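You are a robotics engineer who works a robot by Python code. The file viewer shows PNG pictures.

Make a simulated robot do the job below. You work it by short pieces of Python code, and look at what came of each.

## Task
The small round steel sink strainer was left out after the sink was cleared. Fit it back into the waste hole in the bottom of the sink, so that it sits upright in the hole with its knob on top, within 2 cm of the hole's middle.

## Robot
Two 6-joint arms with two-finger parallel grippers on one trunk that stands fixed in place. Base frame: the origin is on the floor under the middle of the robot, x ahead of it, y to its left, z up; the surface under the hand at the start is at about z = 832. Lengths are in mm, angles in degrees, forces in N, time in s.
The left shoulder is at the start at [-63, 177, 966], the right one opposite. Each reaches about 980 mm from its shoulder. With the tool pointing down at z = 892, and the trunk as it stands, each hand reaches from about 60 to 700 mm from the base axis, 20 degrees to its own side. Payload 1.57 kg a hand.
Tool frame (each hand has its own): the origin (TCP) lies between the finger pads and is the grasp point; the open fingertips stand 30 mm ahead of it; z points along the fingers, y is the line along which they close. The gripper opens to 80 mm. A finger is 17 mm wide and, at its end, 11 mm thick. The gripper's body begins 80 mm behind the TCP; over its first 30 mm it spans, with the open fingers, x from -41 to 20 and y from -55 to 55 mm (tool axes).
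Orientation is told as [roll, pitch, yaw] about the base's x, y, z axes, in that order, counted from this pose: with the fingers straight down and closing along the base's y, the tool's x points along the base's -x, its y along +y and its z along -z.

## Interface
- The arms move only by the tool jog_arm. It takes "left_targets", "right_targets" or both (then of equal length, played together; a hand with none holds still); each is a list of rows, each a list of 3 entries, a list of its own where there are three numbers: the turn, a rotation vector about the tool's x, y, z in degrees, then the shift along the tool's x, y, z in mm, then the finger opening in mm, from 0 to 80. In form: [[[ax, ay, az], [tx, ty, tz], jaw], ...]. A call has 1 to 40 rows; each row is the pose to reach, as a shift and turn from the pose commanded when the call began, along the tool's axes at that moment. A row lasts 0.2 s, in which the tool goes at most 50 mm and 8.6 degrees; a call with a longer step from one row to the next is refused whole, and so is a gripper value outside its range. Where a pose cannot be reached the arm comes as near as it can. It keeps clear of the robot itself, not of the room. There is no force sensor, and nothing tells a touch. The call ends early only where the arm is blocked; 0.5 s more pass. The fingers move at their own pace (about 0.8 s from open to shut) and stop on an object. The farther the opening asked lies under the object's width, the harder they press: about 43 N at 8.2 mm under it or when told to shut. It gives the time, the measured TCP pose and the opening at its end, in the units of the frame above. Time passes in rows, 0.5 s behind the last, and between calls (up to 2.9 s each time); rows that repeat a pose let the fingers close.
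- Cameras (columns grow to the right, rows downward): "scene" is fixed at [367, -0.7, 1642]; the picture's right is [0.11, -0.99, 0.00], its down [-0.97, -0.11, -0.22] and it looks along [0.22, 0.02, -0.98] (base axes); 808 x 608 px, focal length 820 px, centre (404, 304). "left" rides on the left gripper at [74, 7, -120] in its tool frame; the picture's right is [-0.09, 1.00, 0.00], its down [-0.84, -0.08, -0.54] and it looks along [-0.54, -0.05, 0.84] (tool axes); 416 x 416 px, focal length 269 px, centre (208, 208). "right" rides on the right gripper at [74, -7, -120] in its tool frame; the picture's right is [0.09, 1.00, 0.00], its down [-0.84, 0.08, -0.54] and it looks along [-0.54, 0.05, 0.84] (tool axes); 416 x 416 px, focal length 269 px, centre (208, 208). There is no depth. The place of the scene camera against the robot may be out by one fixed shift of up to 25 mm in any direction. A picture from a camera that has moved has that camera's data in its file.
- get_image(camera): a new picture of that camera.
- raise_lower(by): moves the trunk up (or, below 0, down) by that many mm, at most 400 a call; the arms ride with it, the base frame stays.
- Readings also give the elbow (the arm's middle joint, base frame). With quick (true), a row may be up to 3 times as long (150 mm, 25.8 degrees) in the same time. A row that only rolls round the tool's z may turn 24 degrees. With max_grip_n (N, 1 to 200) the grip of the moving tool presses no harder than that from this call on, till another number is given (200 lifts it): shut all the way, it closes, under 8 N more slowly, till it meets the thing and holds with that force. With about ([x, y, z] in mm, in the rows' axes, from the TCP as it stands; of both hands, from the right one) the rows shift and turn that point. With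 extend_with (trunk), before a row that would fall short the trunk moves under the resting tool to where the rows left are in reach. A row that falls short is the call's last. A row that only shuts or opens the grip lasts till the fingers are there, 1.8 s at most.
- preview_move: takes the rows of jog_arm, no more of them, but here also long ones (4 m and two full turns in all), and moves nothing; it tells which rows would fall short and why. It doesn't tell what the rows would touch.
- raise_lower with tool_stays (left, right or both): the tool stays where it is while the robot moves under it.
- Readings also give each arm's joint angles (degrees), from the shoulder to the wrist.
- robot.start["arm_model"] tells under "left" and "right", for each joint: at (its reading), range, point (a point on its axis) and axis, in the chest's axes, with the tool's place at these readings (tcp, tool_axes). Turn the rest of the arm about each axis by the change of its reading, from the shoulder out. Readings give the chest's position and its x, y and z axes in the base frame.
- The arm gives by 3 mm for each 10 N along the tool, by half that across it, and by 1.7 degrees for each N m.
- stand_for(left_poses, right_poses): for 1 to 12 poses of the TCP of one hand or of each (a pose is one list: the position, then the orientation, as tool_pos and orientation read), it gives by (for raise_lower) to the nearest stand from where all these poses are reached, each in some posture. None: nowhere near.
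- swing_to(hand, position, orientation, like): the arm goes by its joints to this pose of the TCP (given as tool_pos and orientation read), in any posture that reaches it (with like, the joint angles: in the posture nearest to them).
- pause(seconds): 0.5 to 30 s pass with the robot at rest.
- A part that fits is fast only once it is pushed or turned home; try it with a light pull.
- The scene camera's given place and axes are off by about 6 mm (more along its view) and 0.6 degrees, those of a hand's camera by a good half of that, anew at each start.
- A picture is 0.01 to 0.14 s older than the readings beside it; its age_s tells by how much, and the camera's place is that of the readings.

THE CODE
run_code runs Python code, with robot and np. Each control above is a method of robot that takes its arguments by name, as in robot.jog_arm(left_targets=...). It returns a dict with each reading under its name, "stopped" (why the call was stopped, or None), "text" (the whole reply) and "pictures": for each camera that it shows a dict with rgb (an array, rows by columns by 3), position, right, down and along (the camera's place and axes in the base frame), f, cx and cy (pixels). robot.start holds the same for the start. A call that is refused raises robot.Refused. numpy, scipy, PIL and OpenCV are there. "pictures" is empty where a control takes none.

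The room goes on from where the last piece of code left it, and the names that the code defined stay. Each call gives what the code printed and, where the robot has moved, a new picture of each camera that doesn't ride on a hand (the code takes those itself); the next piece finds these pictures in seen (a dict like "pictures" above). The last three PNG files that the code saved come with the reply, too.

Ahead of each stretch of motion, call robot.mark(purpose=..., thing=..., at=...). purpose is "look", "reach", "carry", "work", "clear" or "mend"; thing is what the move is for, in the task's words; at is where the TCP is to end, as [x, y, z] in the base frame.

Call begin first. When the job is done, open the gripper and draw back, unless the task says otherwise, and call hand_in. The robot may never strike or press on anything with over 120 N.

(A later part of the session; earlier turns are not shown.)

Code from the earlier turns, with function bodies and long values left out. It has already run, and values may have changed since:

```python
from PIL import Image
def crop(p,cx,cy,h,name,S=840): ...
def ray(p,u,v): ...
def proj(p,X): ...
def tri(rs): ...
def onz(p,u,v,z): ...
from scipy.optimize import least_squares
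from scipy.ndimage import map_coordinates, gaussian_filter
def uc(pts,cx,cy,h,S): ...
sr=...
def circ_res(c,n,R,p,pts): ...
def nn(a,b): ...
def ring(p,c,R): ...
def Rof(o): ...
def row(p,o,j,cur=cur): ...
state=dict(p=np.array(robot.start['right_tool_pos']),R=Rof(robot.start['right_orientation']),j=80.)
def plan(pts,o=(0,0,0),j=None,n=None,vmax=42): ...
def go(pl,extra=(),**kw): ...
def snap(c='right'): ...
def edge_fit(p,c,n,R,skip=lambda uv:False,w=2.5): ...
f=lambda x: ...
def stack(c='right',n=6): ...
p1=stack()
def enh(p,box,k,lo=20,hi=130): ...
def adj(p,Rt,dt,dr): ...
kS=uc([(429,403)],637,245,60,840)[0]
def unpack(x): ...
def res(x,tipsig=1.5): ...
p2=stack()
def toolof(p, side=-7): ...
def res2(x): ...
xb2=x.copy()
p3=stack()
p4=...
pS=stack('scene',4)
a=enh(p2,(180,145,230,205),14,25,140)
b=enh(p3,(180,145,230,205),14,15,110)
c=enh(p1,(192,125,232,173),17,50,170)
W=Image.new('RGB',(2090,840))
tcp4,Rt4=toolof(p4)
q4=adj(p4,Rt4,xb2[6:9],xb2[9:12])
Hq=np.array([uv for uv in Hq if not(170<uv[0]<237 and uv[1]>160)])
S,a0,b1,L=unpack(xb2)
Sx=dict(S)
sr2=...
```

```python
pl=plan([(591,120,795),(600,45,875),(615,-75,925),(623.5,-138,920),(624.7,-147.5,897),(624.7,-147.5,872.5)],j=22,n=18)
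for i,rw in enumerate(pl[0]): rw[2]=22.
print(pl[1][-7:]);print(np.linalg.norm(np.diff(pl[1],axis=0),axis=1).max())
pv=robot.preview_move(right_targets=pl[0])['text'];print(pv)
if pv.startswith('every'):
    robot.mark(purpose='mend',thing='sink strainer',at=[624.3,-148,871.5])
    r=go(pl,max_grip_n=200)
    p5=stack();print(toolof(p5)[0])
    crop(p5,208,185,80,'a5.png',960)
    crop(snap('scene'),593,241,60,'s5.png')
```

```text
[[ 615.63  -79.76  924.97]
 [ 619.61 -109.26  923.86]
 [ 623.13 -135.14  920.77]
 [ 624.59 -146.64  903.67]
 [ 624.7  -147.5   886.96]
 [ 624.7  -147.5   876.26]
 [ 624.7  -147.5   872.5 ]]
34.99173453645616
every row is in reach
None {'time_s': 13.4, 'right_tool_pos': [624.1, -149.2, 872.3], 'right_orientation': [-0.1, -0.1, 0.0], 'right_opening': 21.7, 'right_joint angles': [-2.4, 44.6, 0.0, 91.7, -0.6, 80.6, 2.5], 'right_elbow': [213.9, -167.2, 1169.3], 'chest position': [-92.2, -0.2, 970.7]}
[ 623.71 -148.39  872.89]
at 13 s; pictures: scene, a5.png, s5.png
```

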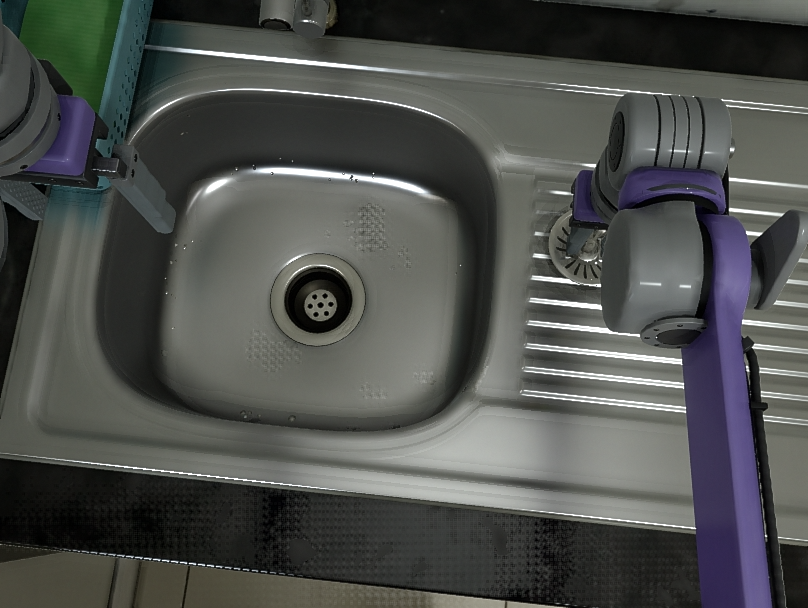

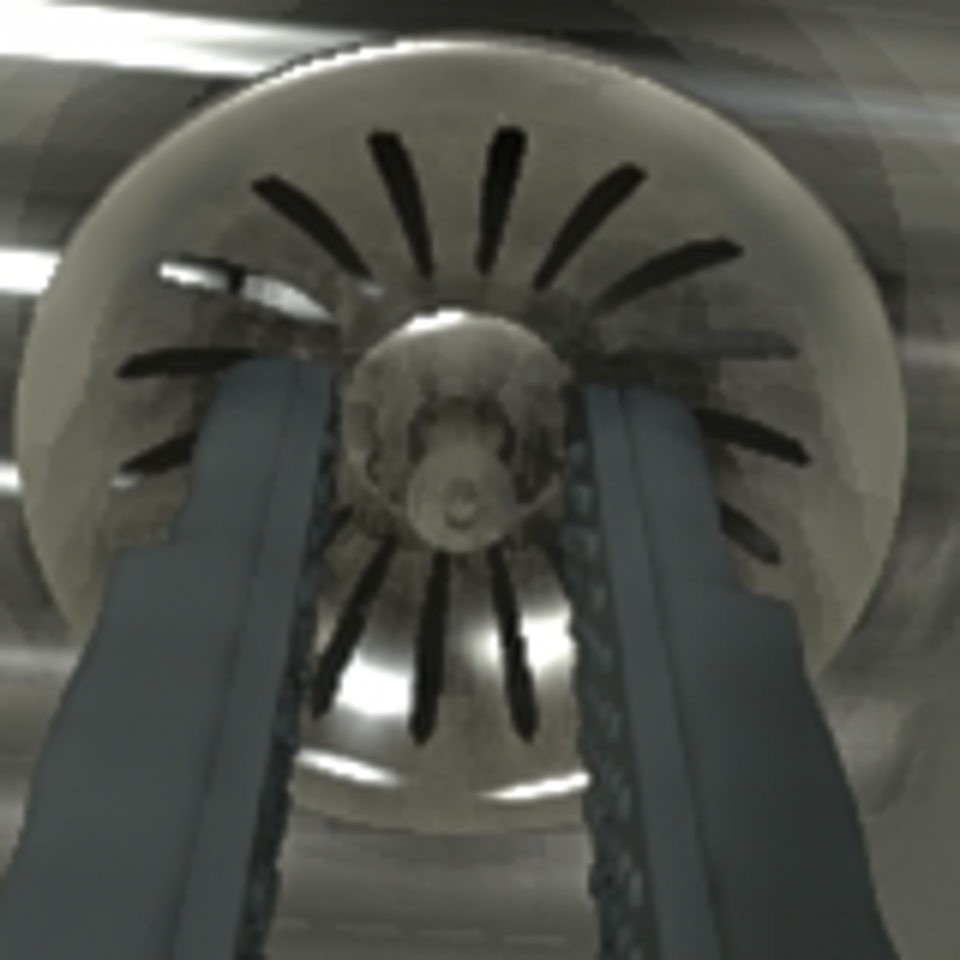

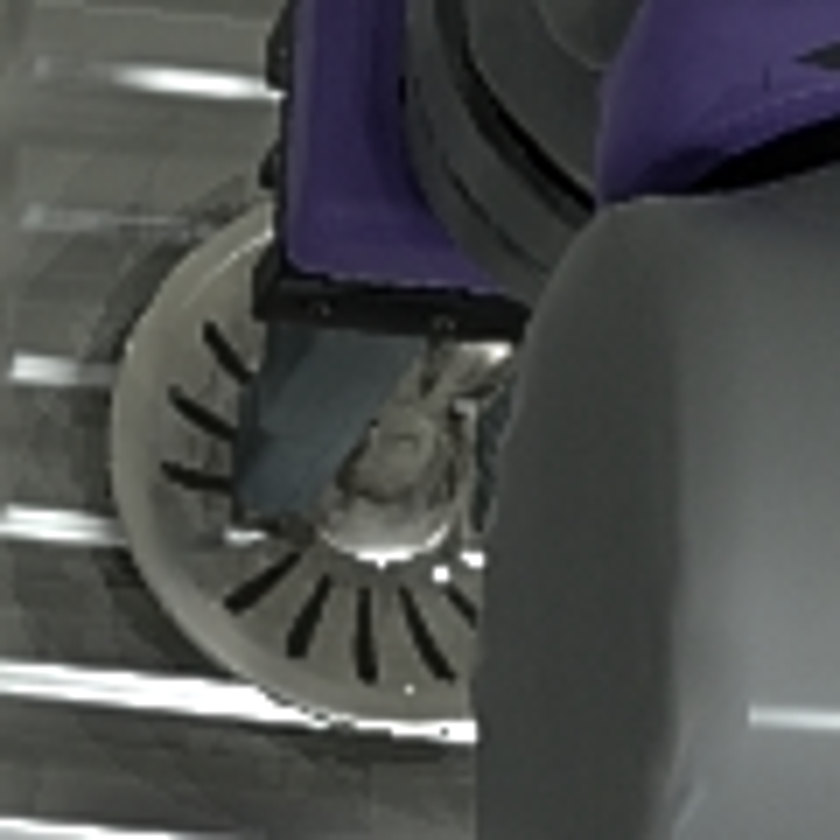

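```python
robot.mark(purpose='mend',thing='sink strainer',at=[624.3,-148,884])
r=robot.jog_arm(right_targets=[[[0,0,0],[0,0,0.8],7.0]]);state['j']=7.;state['p']=state['p']-[0,0,.8]
print(r['time_s'],r['right_opening'],r['right_tool_pos'])
g0=snap()
r=go(plan([state['p']+[0,0,12]],n=2))
G=[]
for i in range(8):
    rr_=robot.get_image(camera='right');G.append(rr_['pictures']['right'])
def rimtop(p):
    g=gaussian_filter(p['rgb'].astype(float).mean(2),.6);return np.round(g[104:122,196:210].mean(1))
W=Image.new('RGB',(1500,1000))
for i,p in enumerate([g0,G[0],G[1],G[3],G[5],G[7]]):W.paste(enh(p,(125,100,291,266),3,10,170),((i%3)*500,(i//3)*500))
W.save('g.png')
print(rimtop(g0))
for p in G:print(rimtop(p))
```

```text
14.1 8.8 [624.5, -148.1, 872.1]
None {'time_s': 14.8, 'right_tool_pos': [623.3, -148.4, 883.9], 'right_orientation': [-0.1, -0.1, 0.0], 'right_opening': 8.8, 'right_joint angles': [-2.5, 44.2, 0.0, 90.1, -0.6, 80.6, 2.5], 'right_elbow': [211.7, -165.5, 1168.7], 'chest position': [-92.2, -0.2, 970.7]}
[ 35.  37.  38.  39.  40.  41.  56.  93. 144. 187. 155. 122. 111. 107. 103. 100.  99.  98.]
[ 46.  48.  60.  84. 105. 110. 102.  95. 133. 174. 144. 114. 104.  99.  96.  93.  91.  90.]
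[ 48.  50.  62.  86. 108. 113. 104.  97. 136. 179. 148. 117. 107. 102.  98.  95.  94.  92.]
[ 45.  47.  58.  82. 103. 108. 100.  93. 130. 170. 141. 111. 101.  97.  93.  91.  89.  88.]
[ 47.  49.  60.  84. 106. 111. 102.  95. 133. 175. 145. 115. 104. 100.  96.  93.  91.  90.]
[ 43.  45.  55.  78.  98. 103.  95.  89. 124. 162. 134. 106.  96.  92.  89.  86.  84.  83.]
[ 47.  49.  60.  84. 106. 111. 103.  95. 134. 175. 145. 115. 105. 100.  96.  94.  92.  91.]
[ 43.  44.  55.  78.  98. 103.  95.  88. 124. 163. 135. 107.  97.  93.  89.  86.  85.  84.]
[ 43.  45.  56.  79.  99. 104.  95.  89. 125. 164. 136. 107.  98.  94.  90.  87.  85.  84.]
at 15 s; pictures: scene, g.png
```

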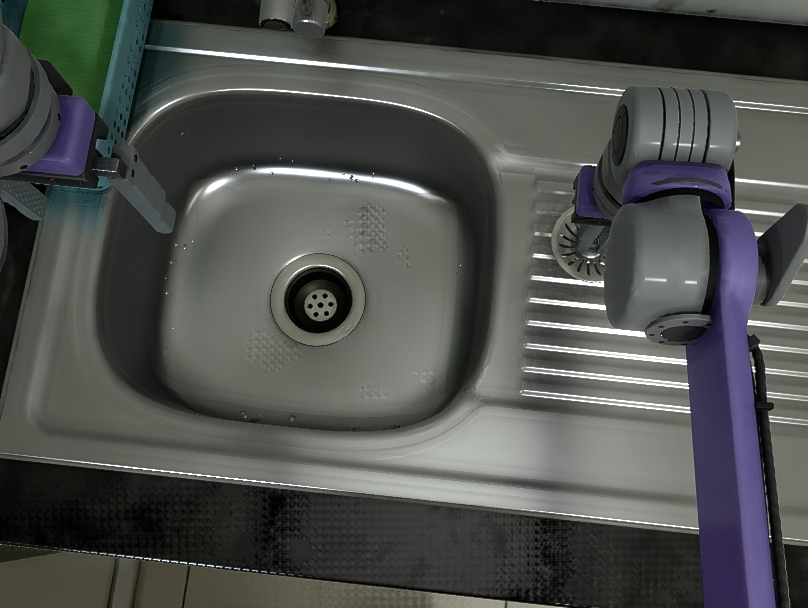

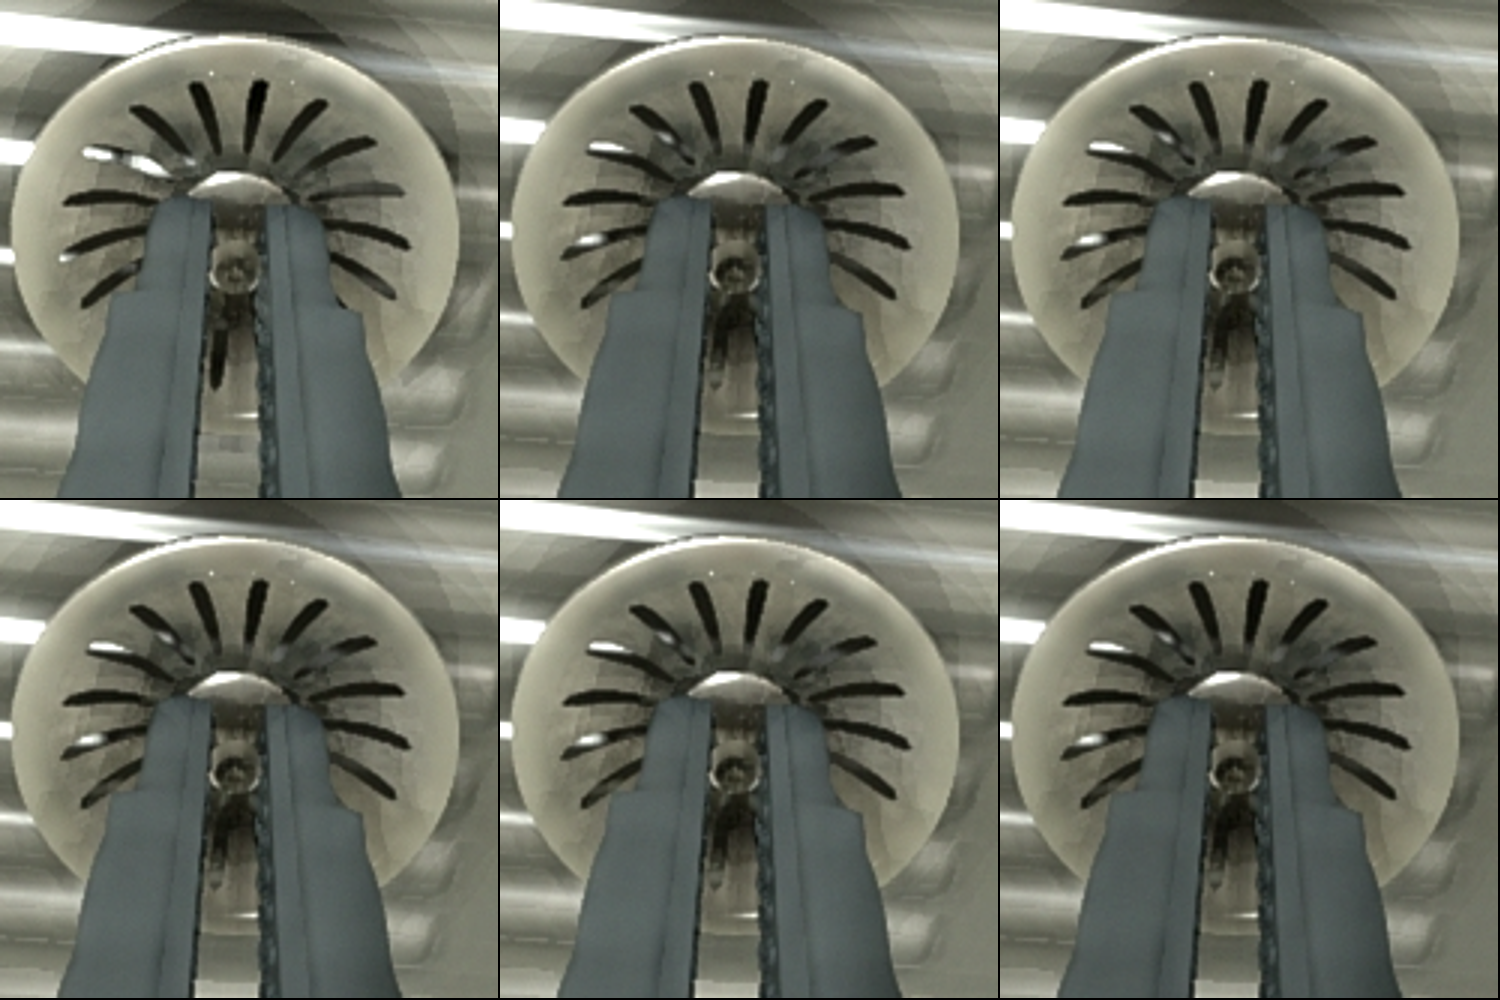

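```python
pl=plan([(622.5,-135,898),(615,-78,907),(603,0,893),(594,75,830),(590,128,755),(589.2,139.6,700)],n=24)
print(np.linalg.norm(np.diff(pl[1],axis=0),axis=1).max(),set(rw[2] for rw in pl[0]))
pv=robot.preview_move(right_targets=pl[0])['text'];print(pv)
if pv.startswith('every'):
    robot.mark(purpose='carry',thing='sink strainer',at=[589,139.5,700])
    r=go(pl)
    p6=stack();print(toolof(p6)[0])
    crop(p6,208,160,105,'a6.png',1050)
    pL=stack('left',4);crop(pL,163,115,50,'l6.png',800)
```

```text
25.35552823091839 {7.0}
every row is in reach
None {'time_s': 19.9, 'right_tool_pos': [589.4, 139.8, 699.7], 'right_orientation': [-0.1, -0.1, 0.0], 'right_opening': 8.8, 'right_joint angles': [-26.0, 66.8, 0.0, 104.0, -4.3, 81.6, 26.3], 'right_elbow': [241.0, -39.8, 1057.2], 'chest position': [-92.2, -0.2, 970.7]}
[588.98 138.35 700.52]
at 20 s; pictures: scene, a6.png, l6.png
```

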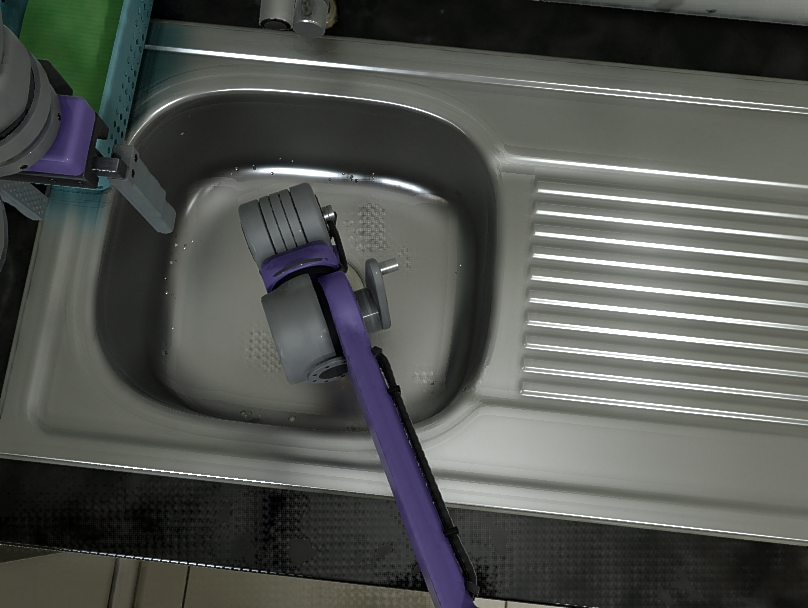

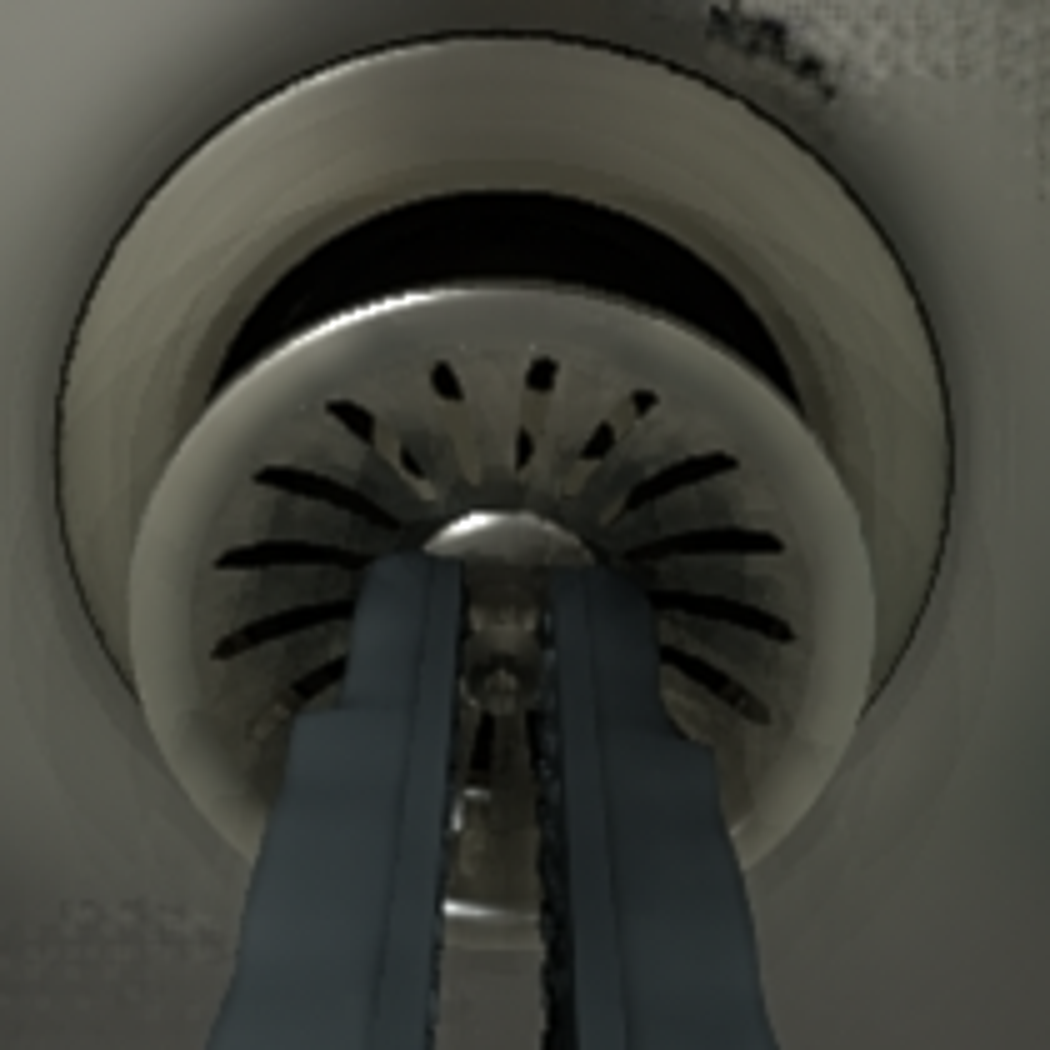

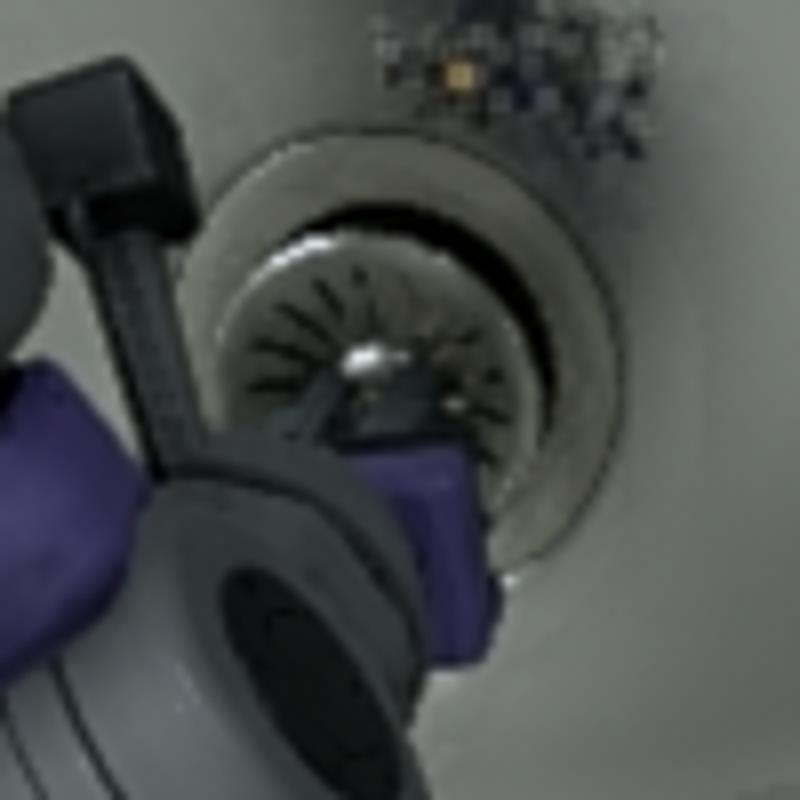

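```python
tcp6,Rt6=toolof(p6);q6=adj(p6,Rt6,xb2[6:9],xb2[9:12])
o6=uc([(58,450),(75,345),(125,238),(200,152),(300,82),(400,45),(505,33),(620,48),(720,90),(810,158),(885,250),(935,360),(951,470),(935,590),(880,695),(125,680),(75,570)],208,160,105,1050)
i6=uc([(215,385),(255,315),(320,250),(410,205),(510,190),(610,208),(700,262),(765,335),(800,405)],208,160,105,1050)
s6=uc([(130,620),(150,505),(205,410),(290,337),(390,293),(500,279),(610,293),(710,342),(800,420),(857,520),(876,630),(858,730),(805,820),(750,868),(500,950),(245,865),(170,770)],208,160,105,1050)
o4=uc([(115,440),(140,300),(210,185),(320,100),(410,70),(495,62),(600,76),(700,122),(790,200),(855,310),(883,440),(860,580),(790,690),(700,760),(650,784),(350,780),(240,715),(150,590)],208,150,105,1050)
i4=uc([(232,460),(255,360),(320,268),(410,212),(500,197),(600,215),(690,275),(748,365),(768,465),(745,570),(690,645),(625,693),(385,692),(310,640),(255,560)],208,150,105,1050)
def f(x):
    return np.r_[circ_res(x[:3],nn(0,0),x[3],q6,o6),circ_res(x[:3]+[x[4],x[5],0],nn(0,0),x[3],q4,o4),(x[3]-59.2)/.4*.3,x[4:6]/.8*.3]
s=least_squares(f,[589,139,641,59,0,0]);print('outer',s.x,np.std(s.fun));ho=s.x
s=least_squares(lambda x:np.r_[circ_res(np.r_[ho[:2],x[0]],nn(0,0),x[1],q6,i6),circ_res(np.r_[ho[:2]+ho[4:6],x[0]],nn(0,0),x[1],q4,i4)],[636,42]);print('inner',s.x,np.std(s.fun))
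s=least_squares(lambda x:circ_res(x[:3],nn(*x[3:5]),40.8,q6,s6),[589,139,682,0,0]);print('strainer',s.x,np.std(s.fun),'rel',s.x[:3]-tcp6)
print('offset',ho[:3]-s.x[:3])
```

```text
outer [588.86 137.86 645.86  58.64  -1.     0.86] 0.31309514987434045
inner [641.57  41.76] 0.28341442790408605
strainer [588.34 138.04 683.16  -0.02   0.  ] 0.27129279753177427 rel [ -0.64  -0.31 -17.36]
offset [  0.53  -0.18 -37.3 ]
at 20 s; pictures: none, as the robot has not moved
```

```python
tgt=state['p']+[0.6,0,-43]
robot.mark(purpose='carry',thing='sink strainer',at=[589.5,139,657])
r=go(plan([tgt],n=6))
p7=stack();tcp7,Rt7=toolof(p7);print(tcp7)
crop(p7,208,175,125,'a7.png',1000)
pL=stack('left',4);crop(pL,163,115,50,'l7.png',800)
```

```text
None {'time_s': 21.4, 'right_tool_pos': [590.2, 138.3, 656.7], 'right_orientation': [-0.1, -0.1, 0.0], 'right_opening': 8.8, 'right_joint angles': [-25.6, 71.9, 0.0, 106.5, -4.2, 81.6, 26.0], 'right_elbow': [247.6, -34.7, 1023.4], 'chest position': [-92.1, -0.2, 970.7]}
[590.71 139.74 657.08]
at 21 s; pictures: scene, a7.png, l7.png
```

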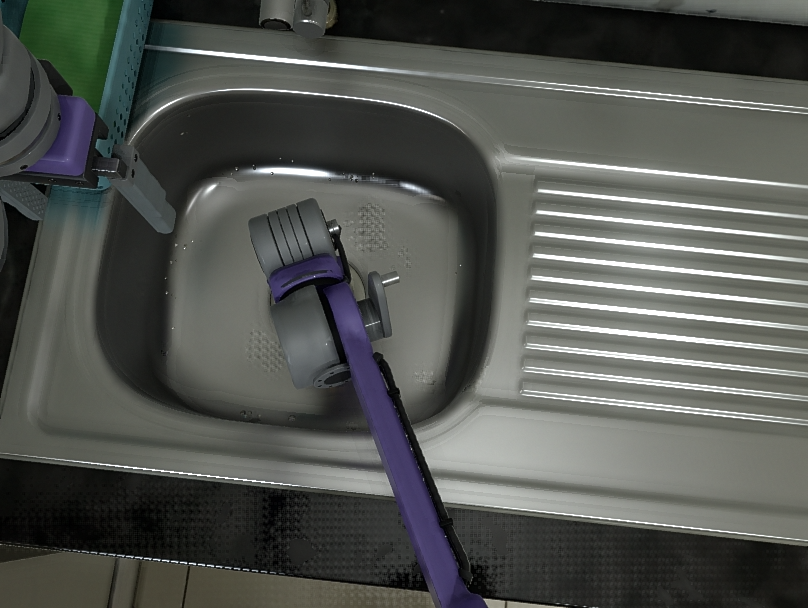

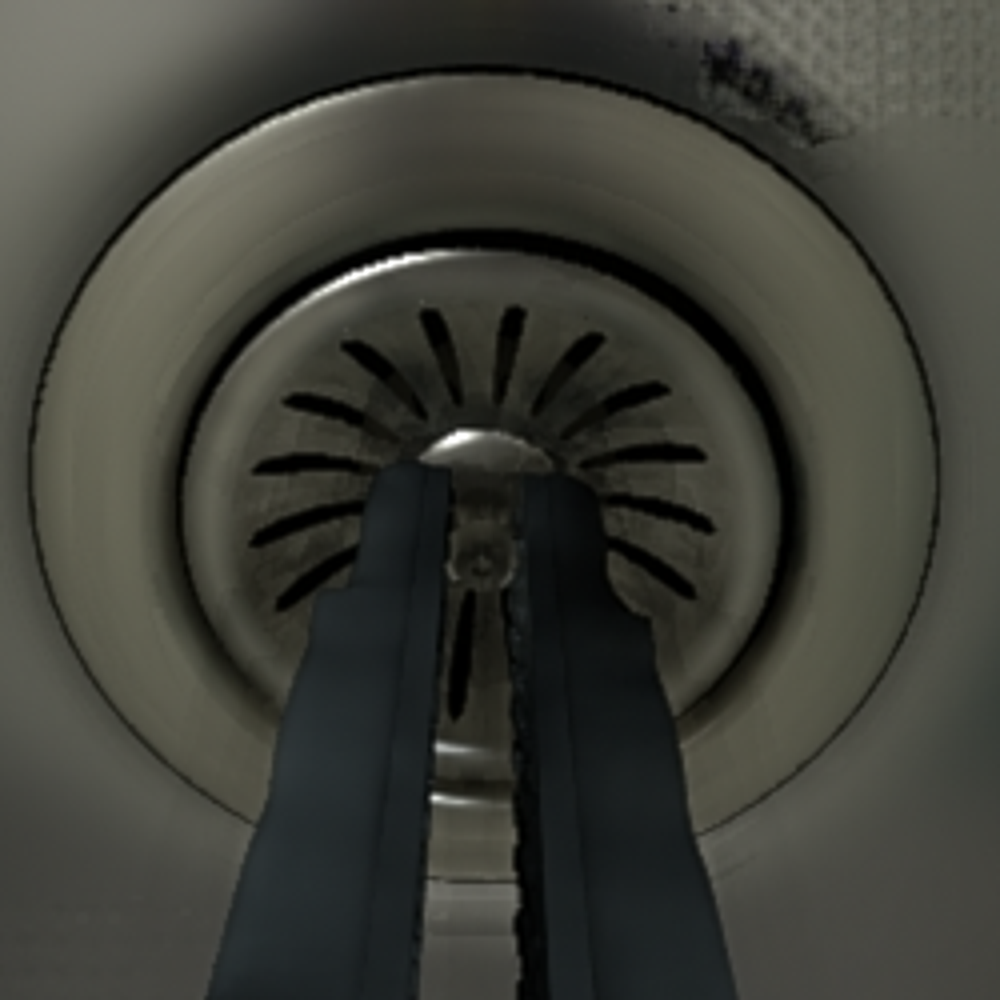

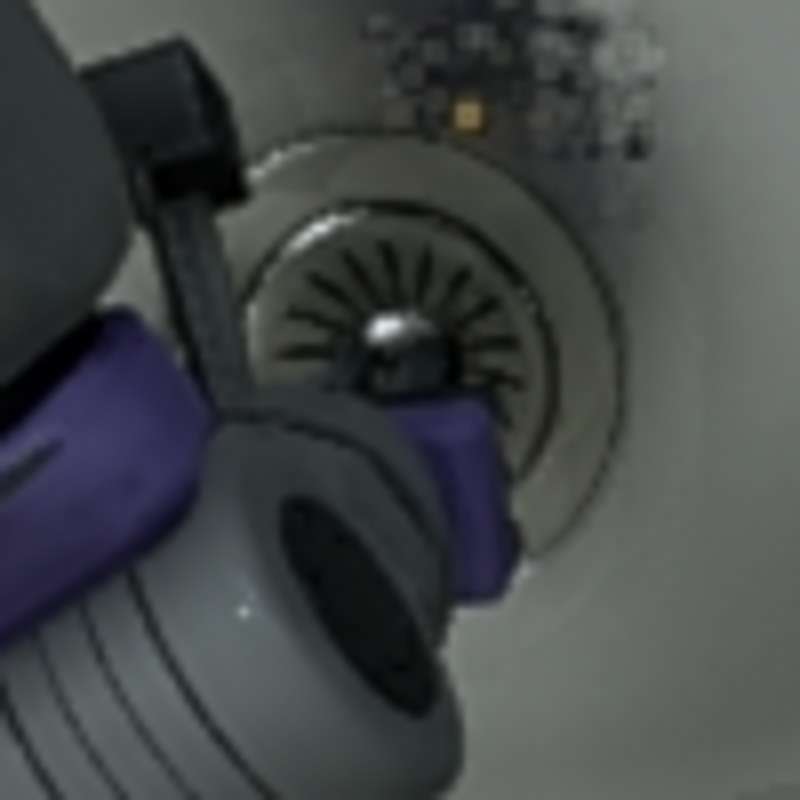

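```python
robot.mark(purpose='clear',thing='sink strainer',at=[550,-110,975])
state['j']=24.
pl=plan([(589.6,139.4,715),(586,112,805),(572,20,905),(550,-110,975)],j=80,n=17)
for rw,p in zip(pl[0],pl[1]): rw[2]=float(np.interp(p[2],[690,860],[24,80]))
rows=[[[0,0,0],[0,0,0],24.]]+pl[0]
pv=robot.preview_move(right_targets=rows)['text'];print(pv)
if pv.startswith('every'):
    r=go((rows,pl[1],pl[2]))
    pS2=stack('scene',4);crop(pS2,318,300,60,'s8.png',840)
    pL=stack('left',4);crop(pL,163,110,40,'l8.png',800)
    p8=stack();Image.fromarray(p8['rgb']).resize((832,832),Image.LANCZOS).save('r8.png')
```

```text
every row is in reach
None {'time_s': 25.8, 'right_tool_pos': [549.3, -110.8, 975.6], 'right_orientation': [0.0, -0.2, 0.0], 'right_opening': 79.7, 'right_joint angles': [-6.7, 26.7, 0.0, 86.8, -1.1, 80.6, 6.7], 'right_elbow': [138.3, -160.0, 1243.0], 'chest position': [-92.2, -0.2, 970.7]}
at 26 s; pictures: scene, s8.png, l8.png, r8.png
```

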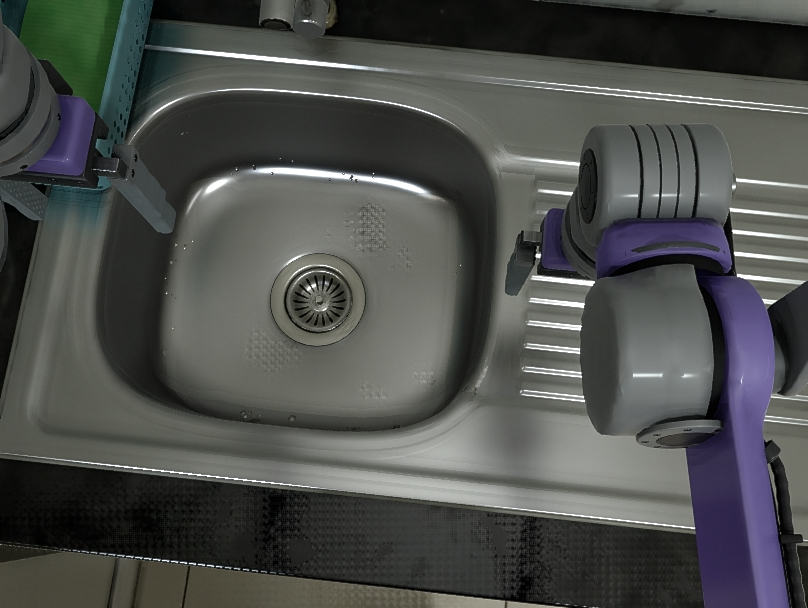

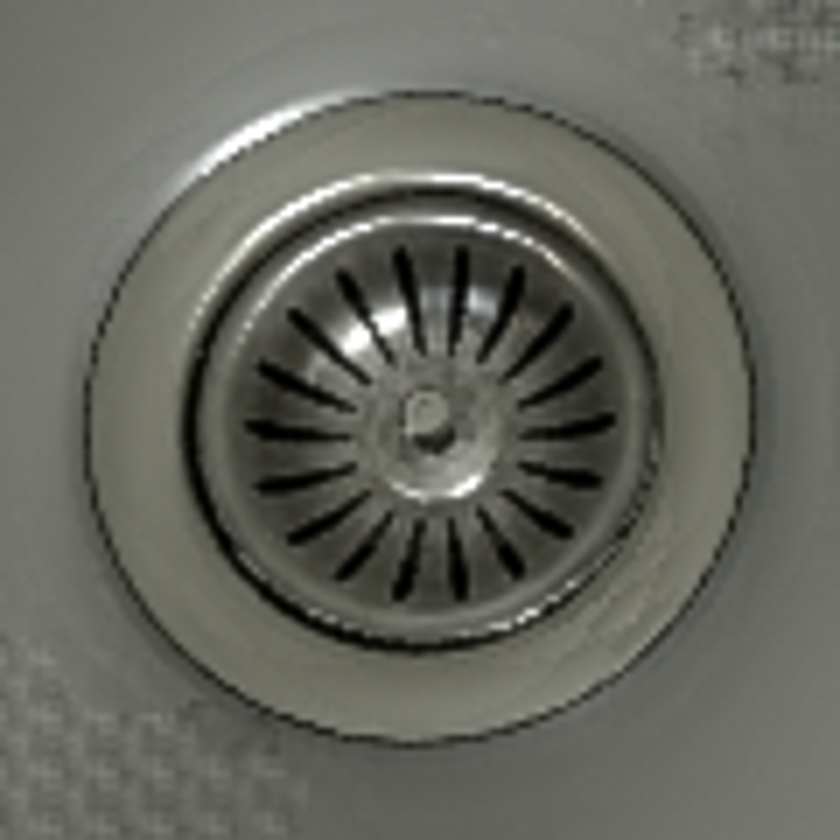

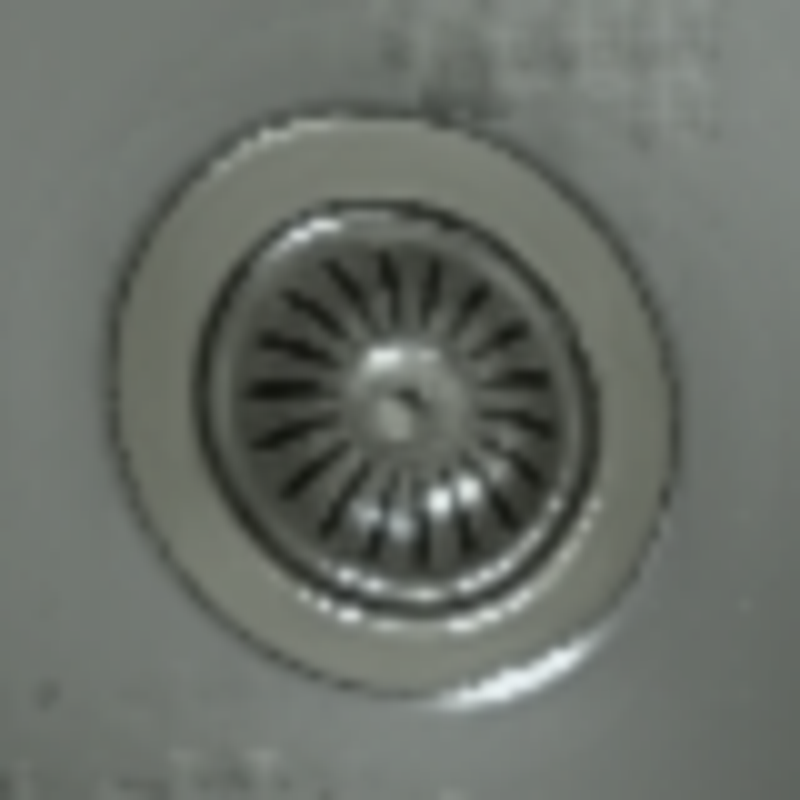

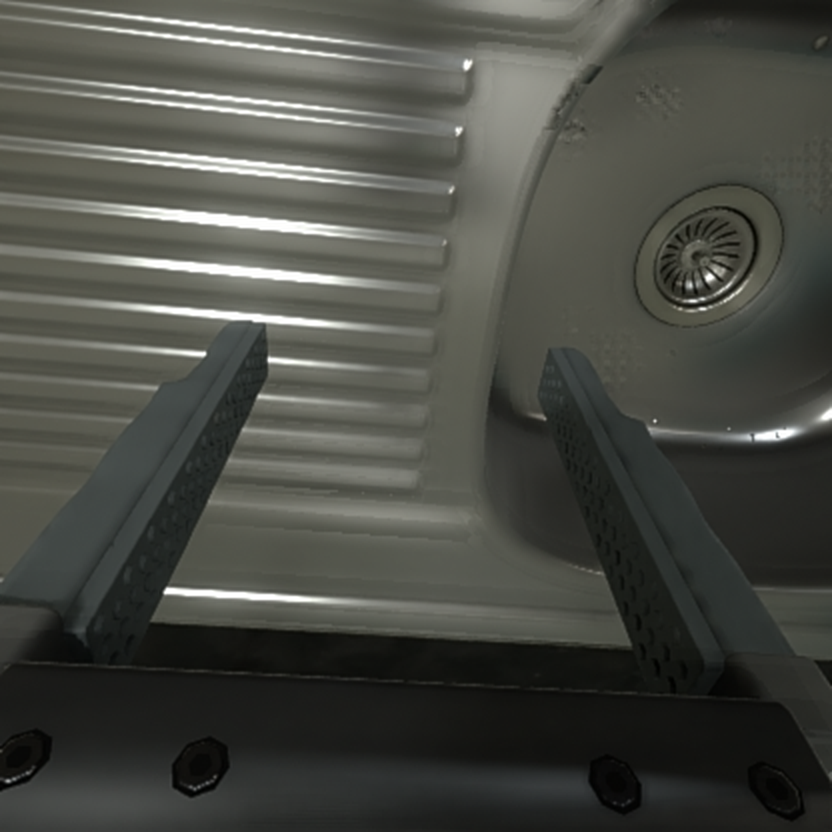

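Request:
hand_in()

```text
Handed in.
```

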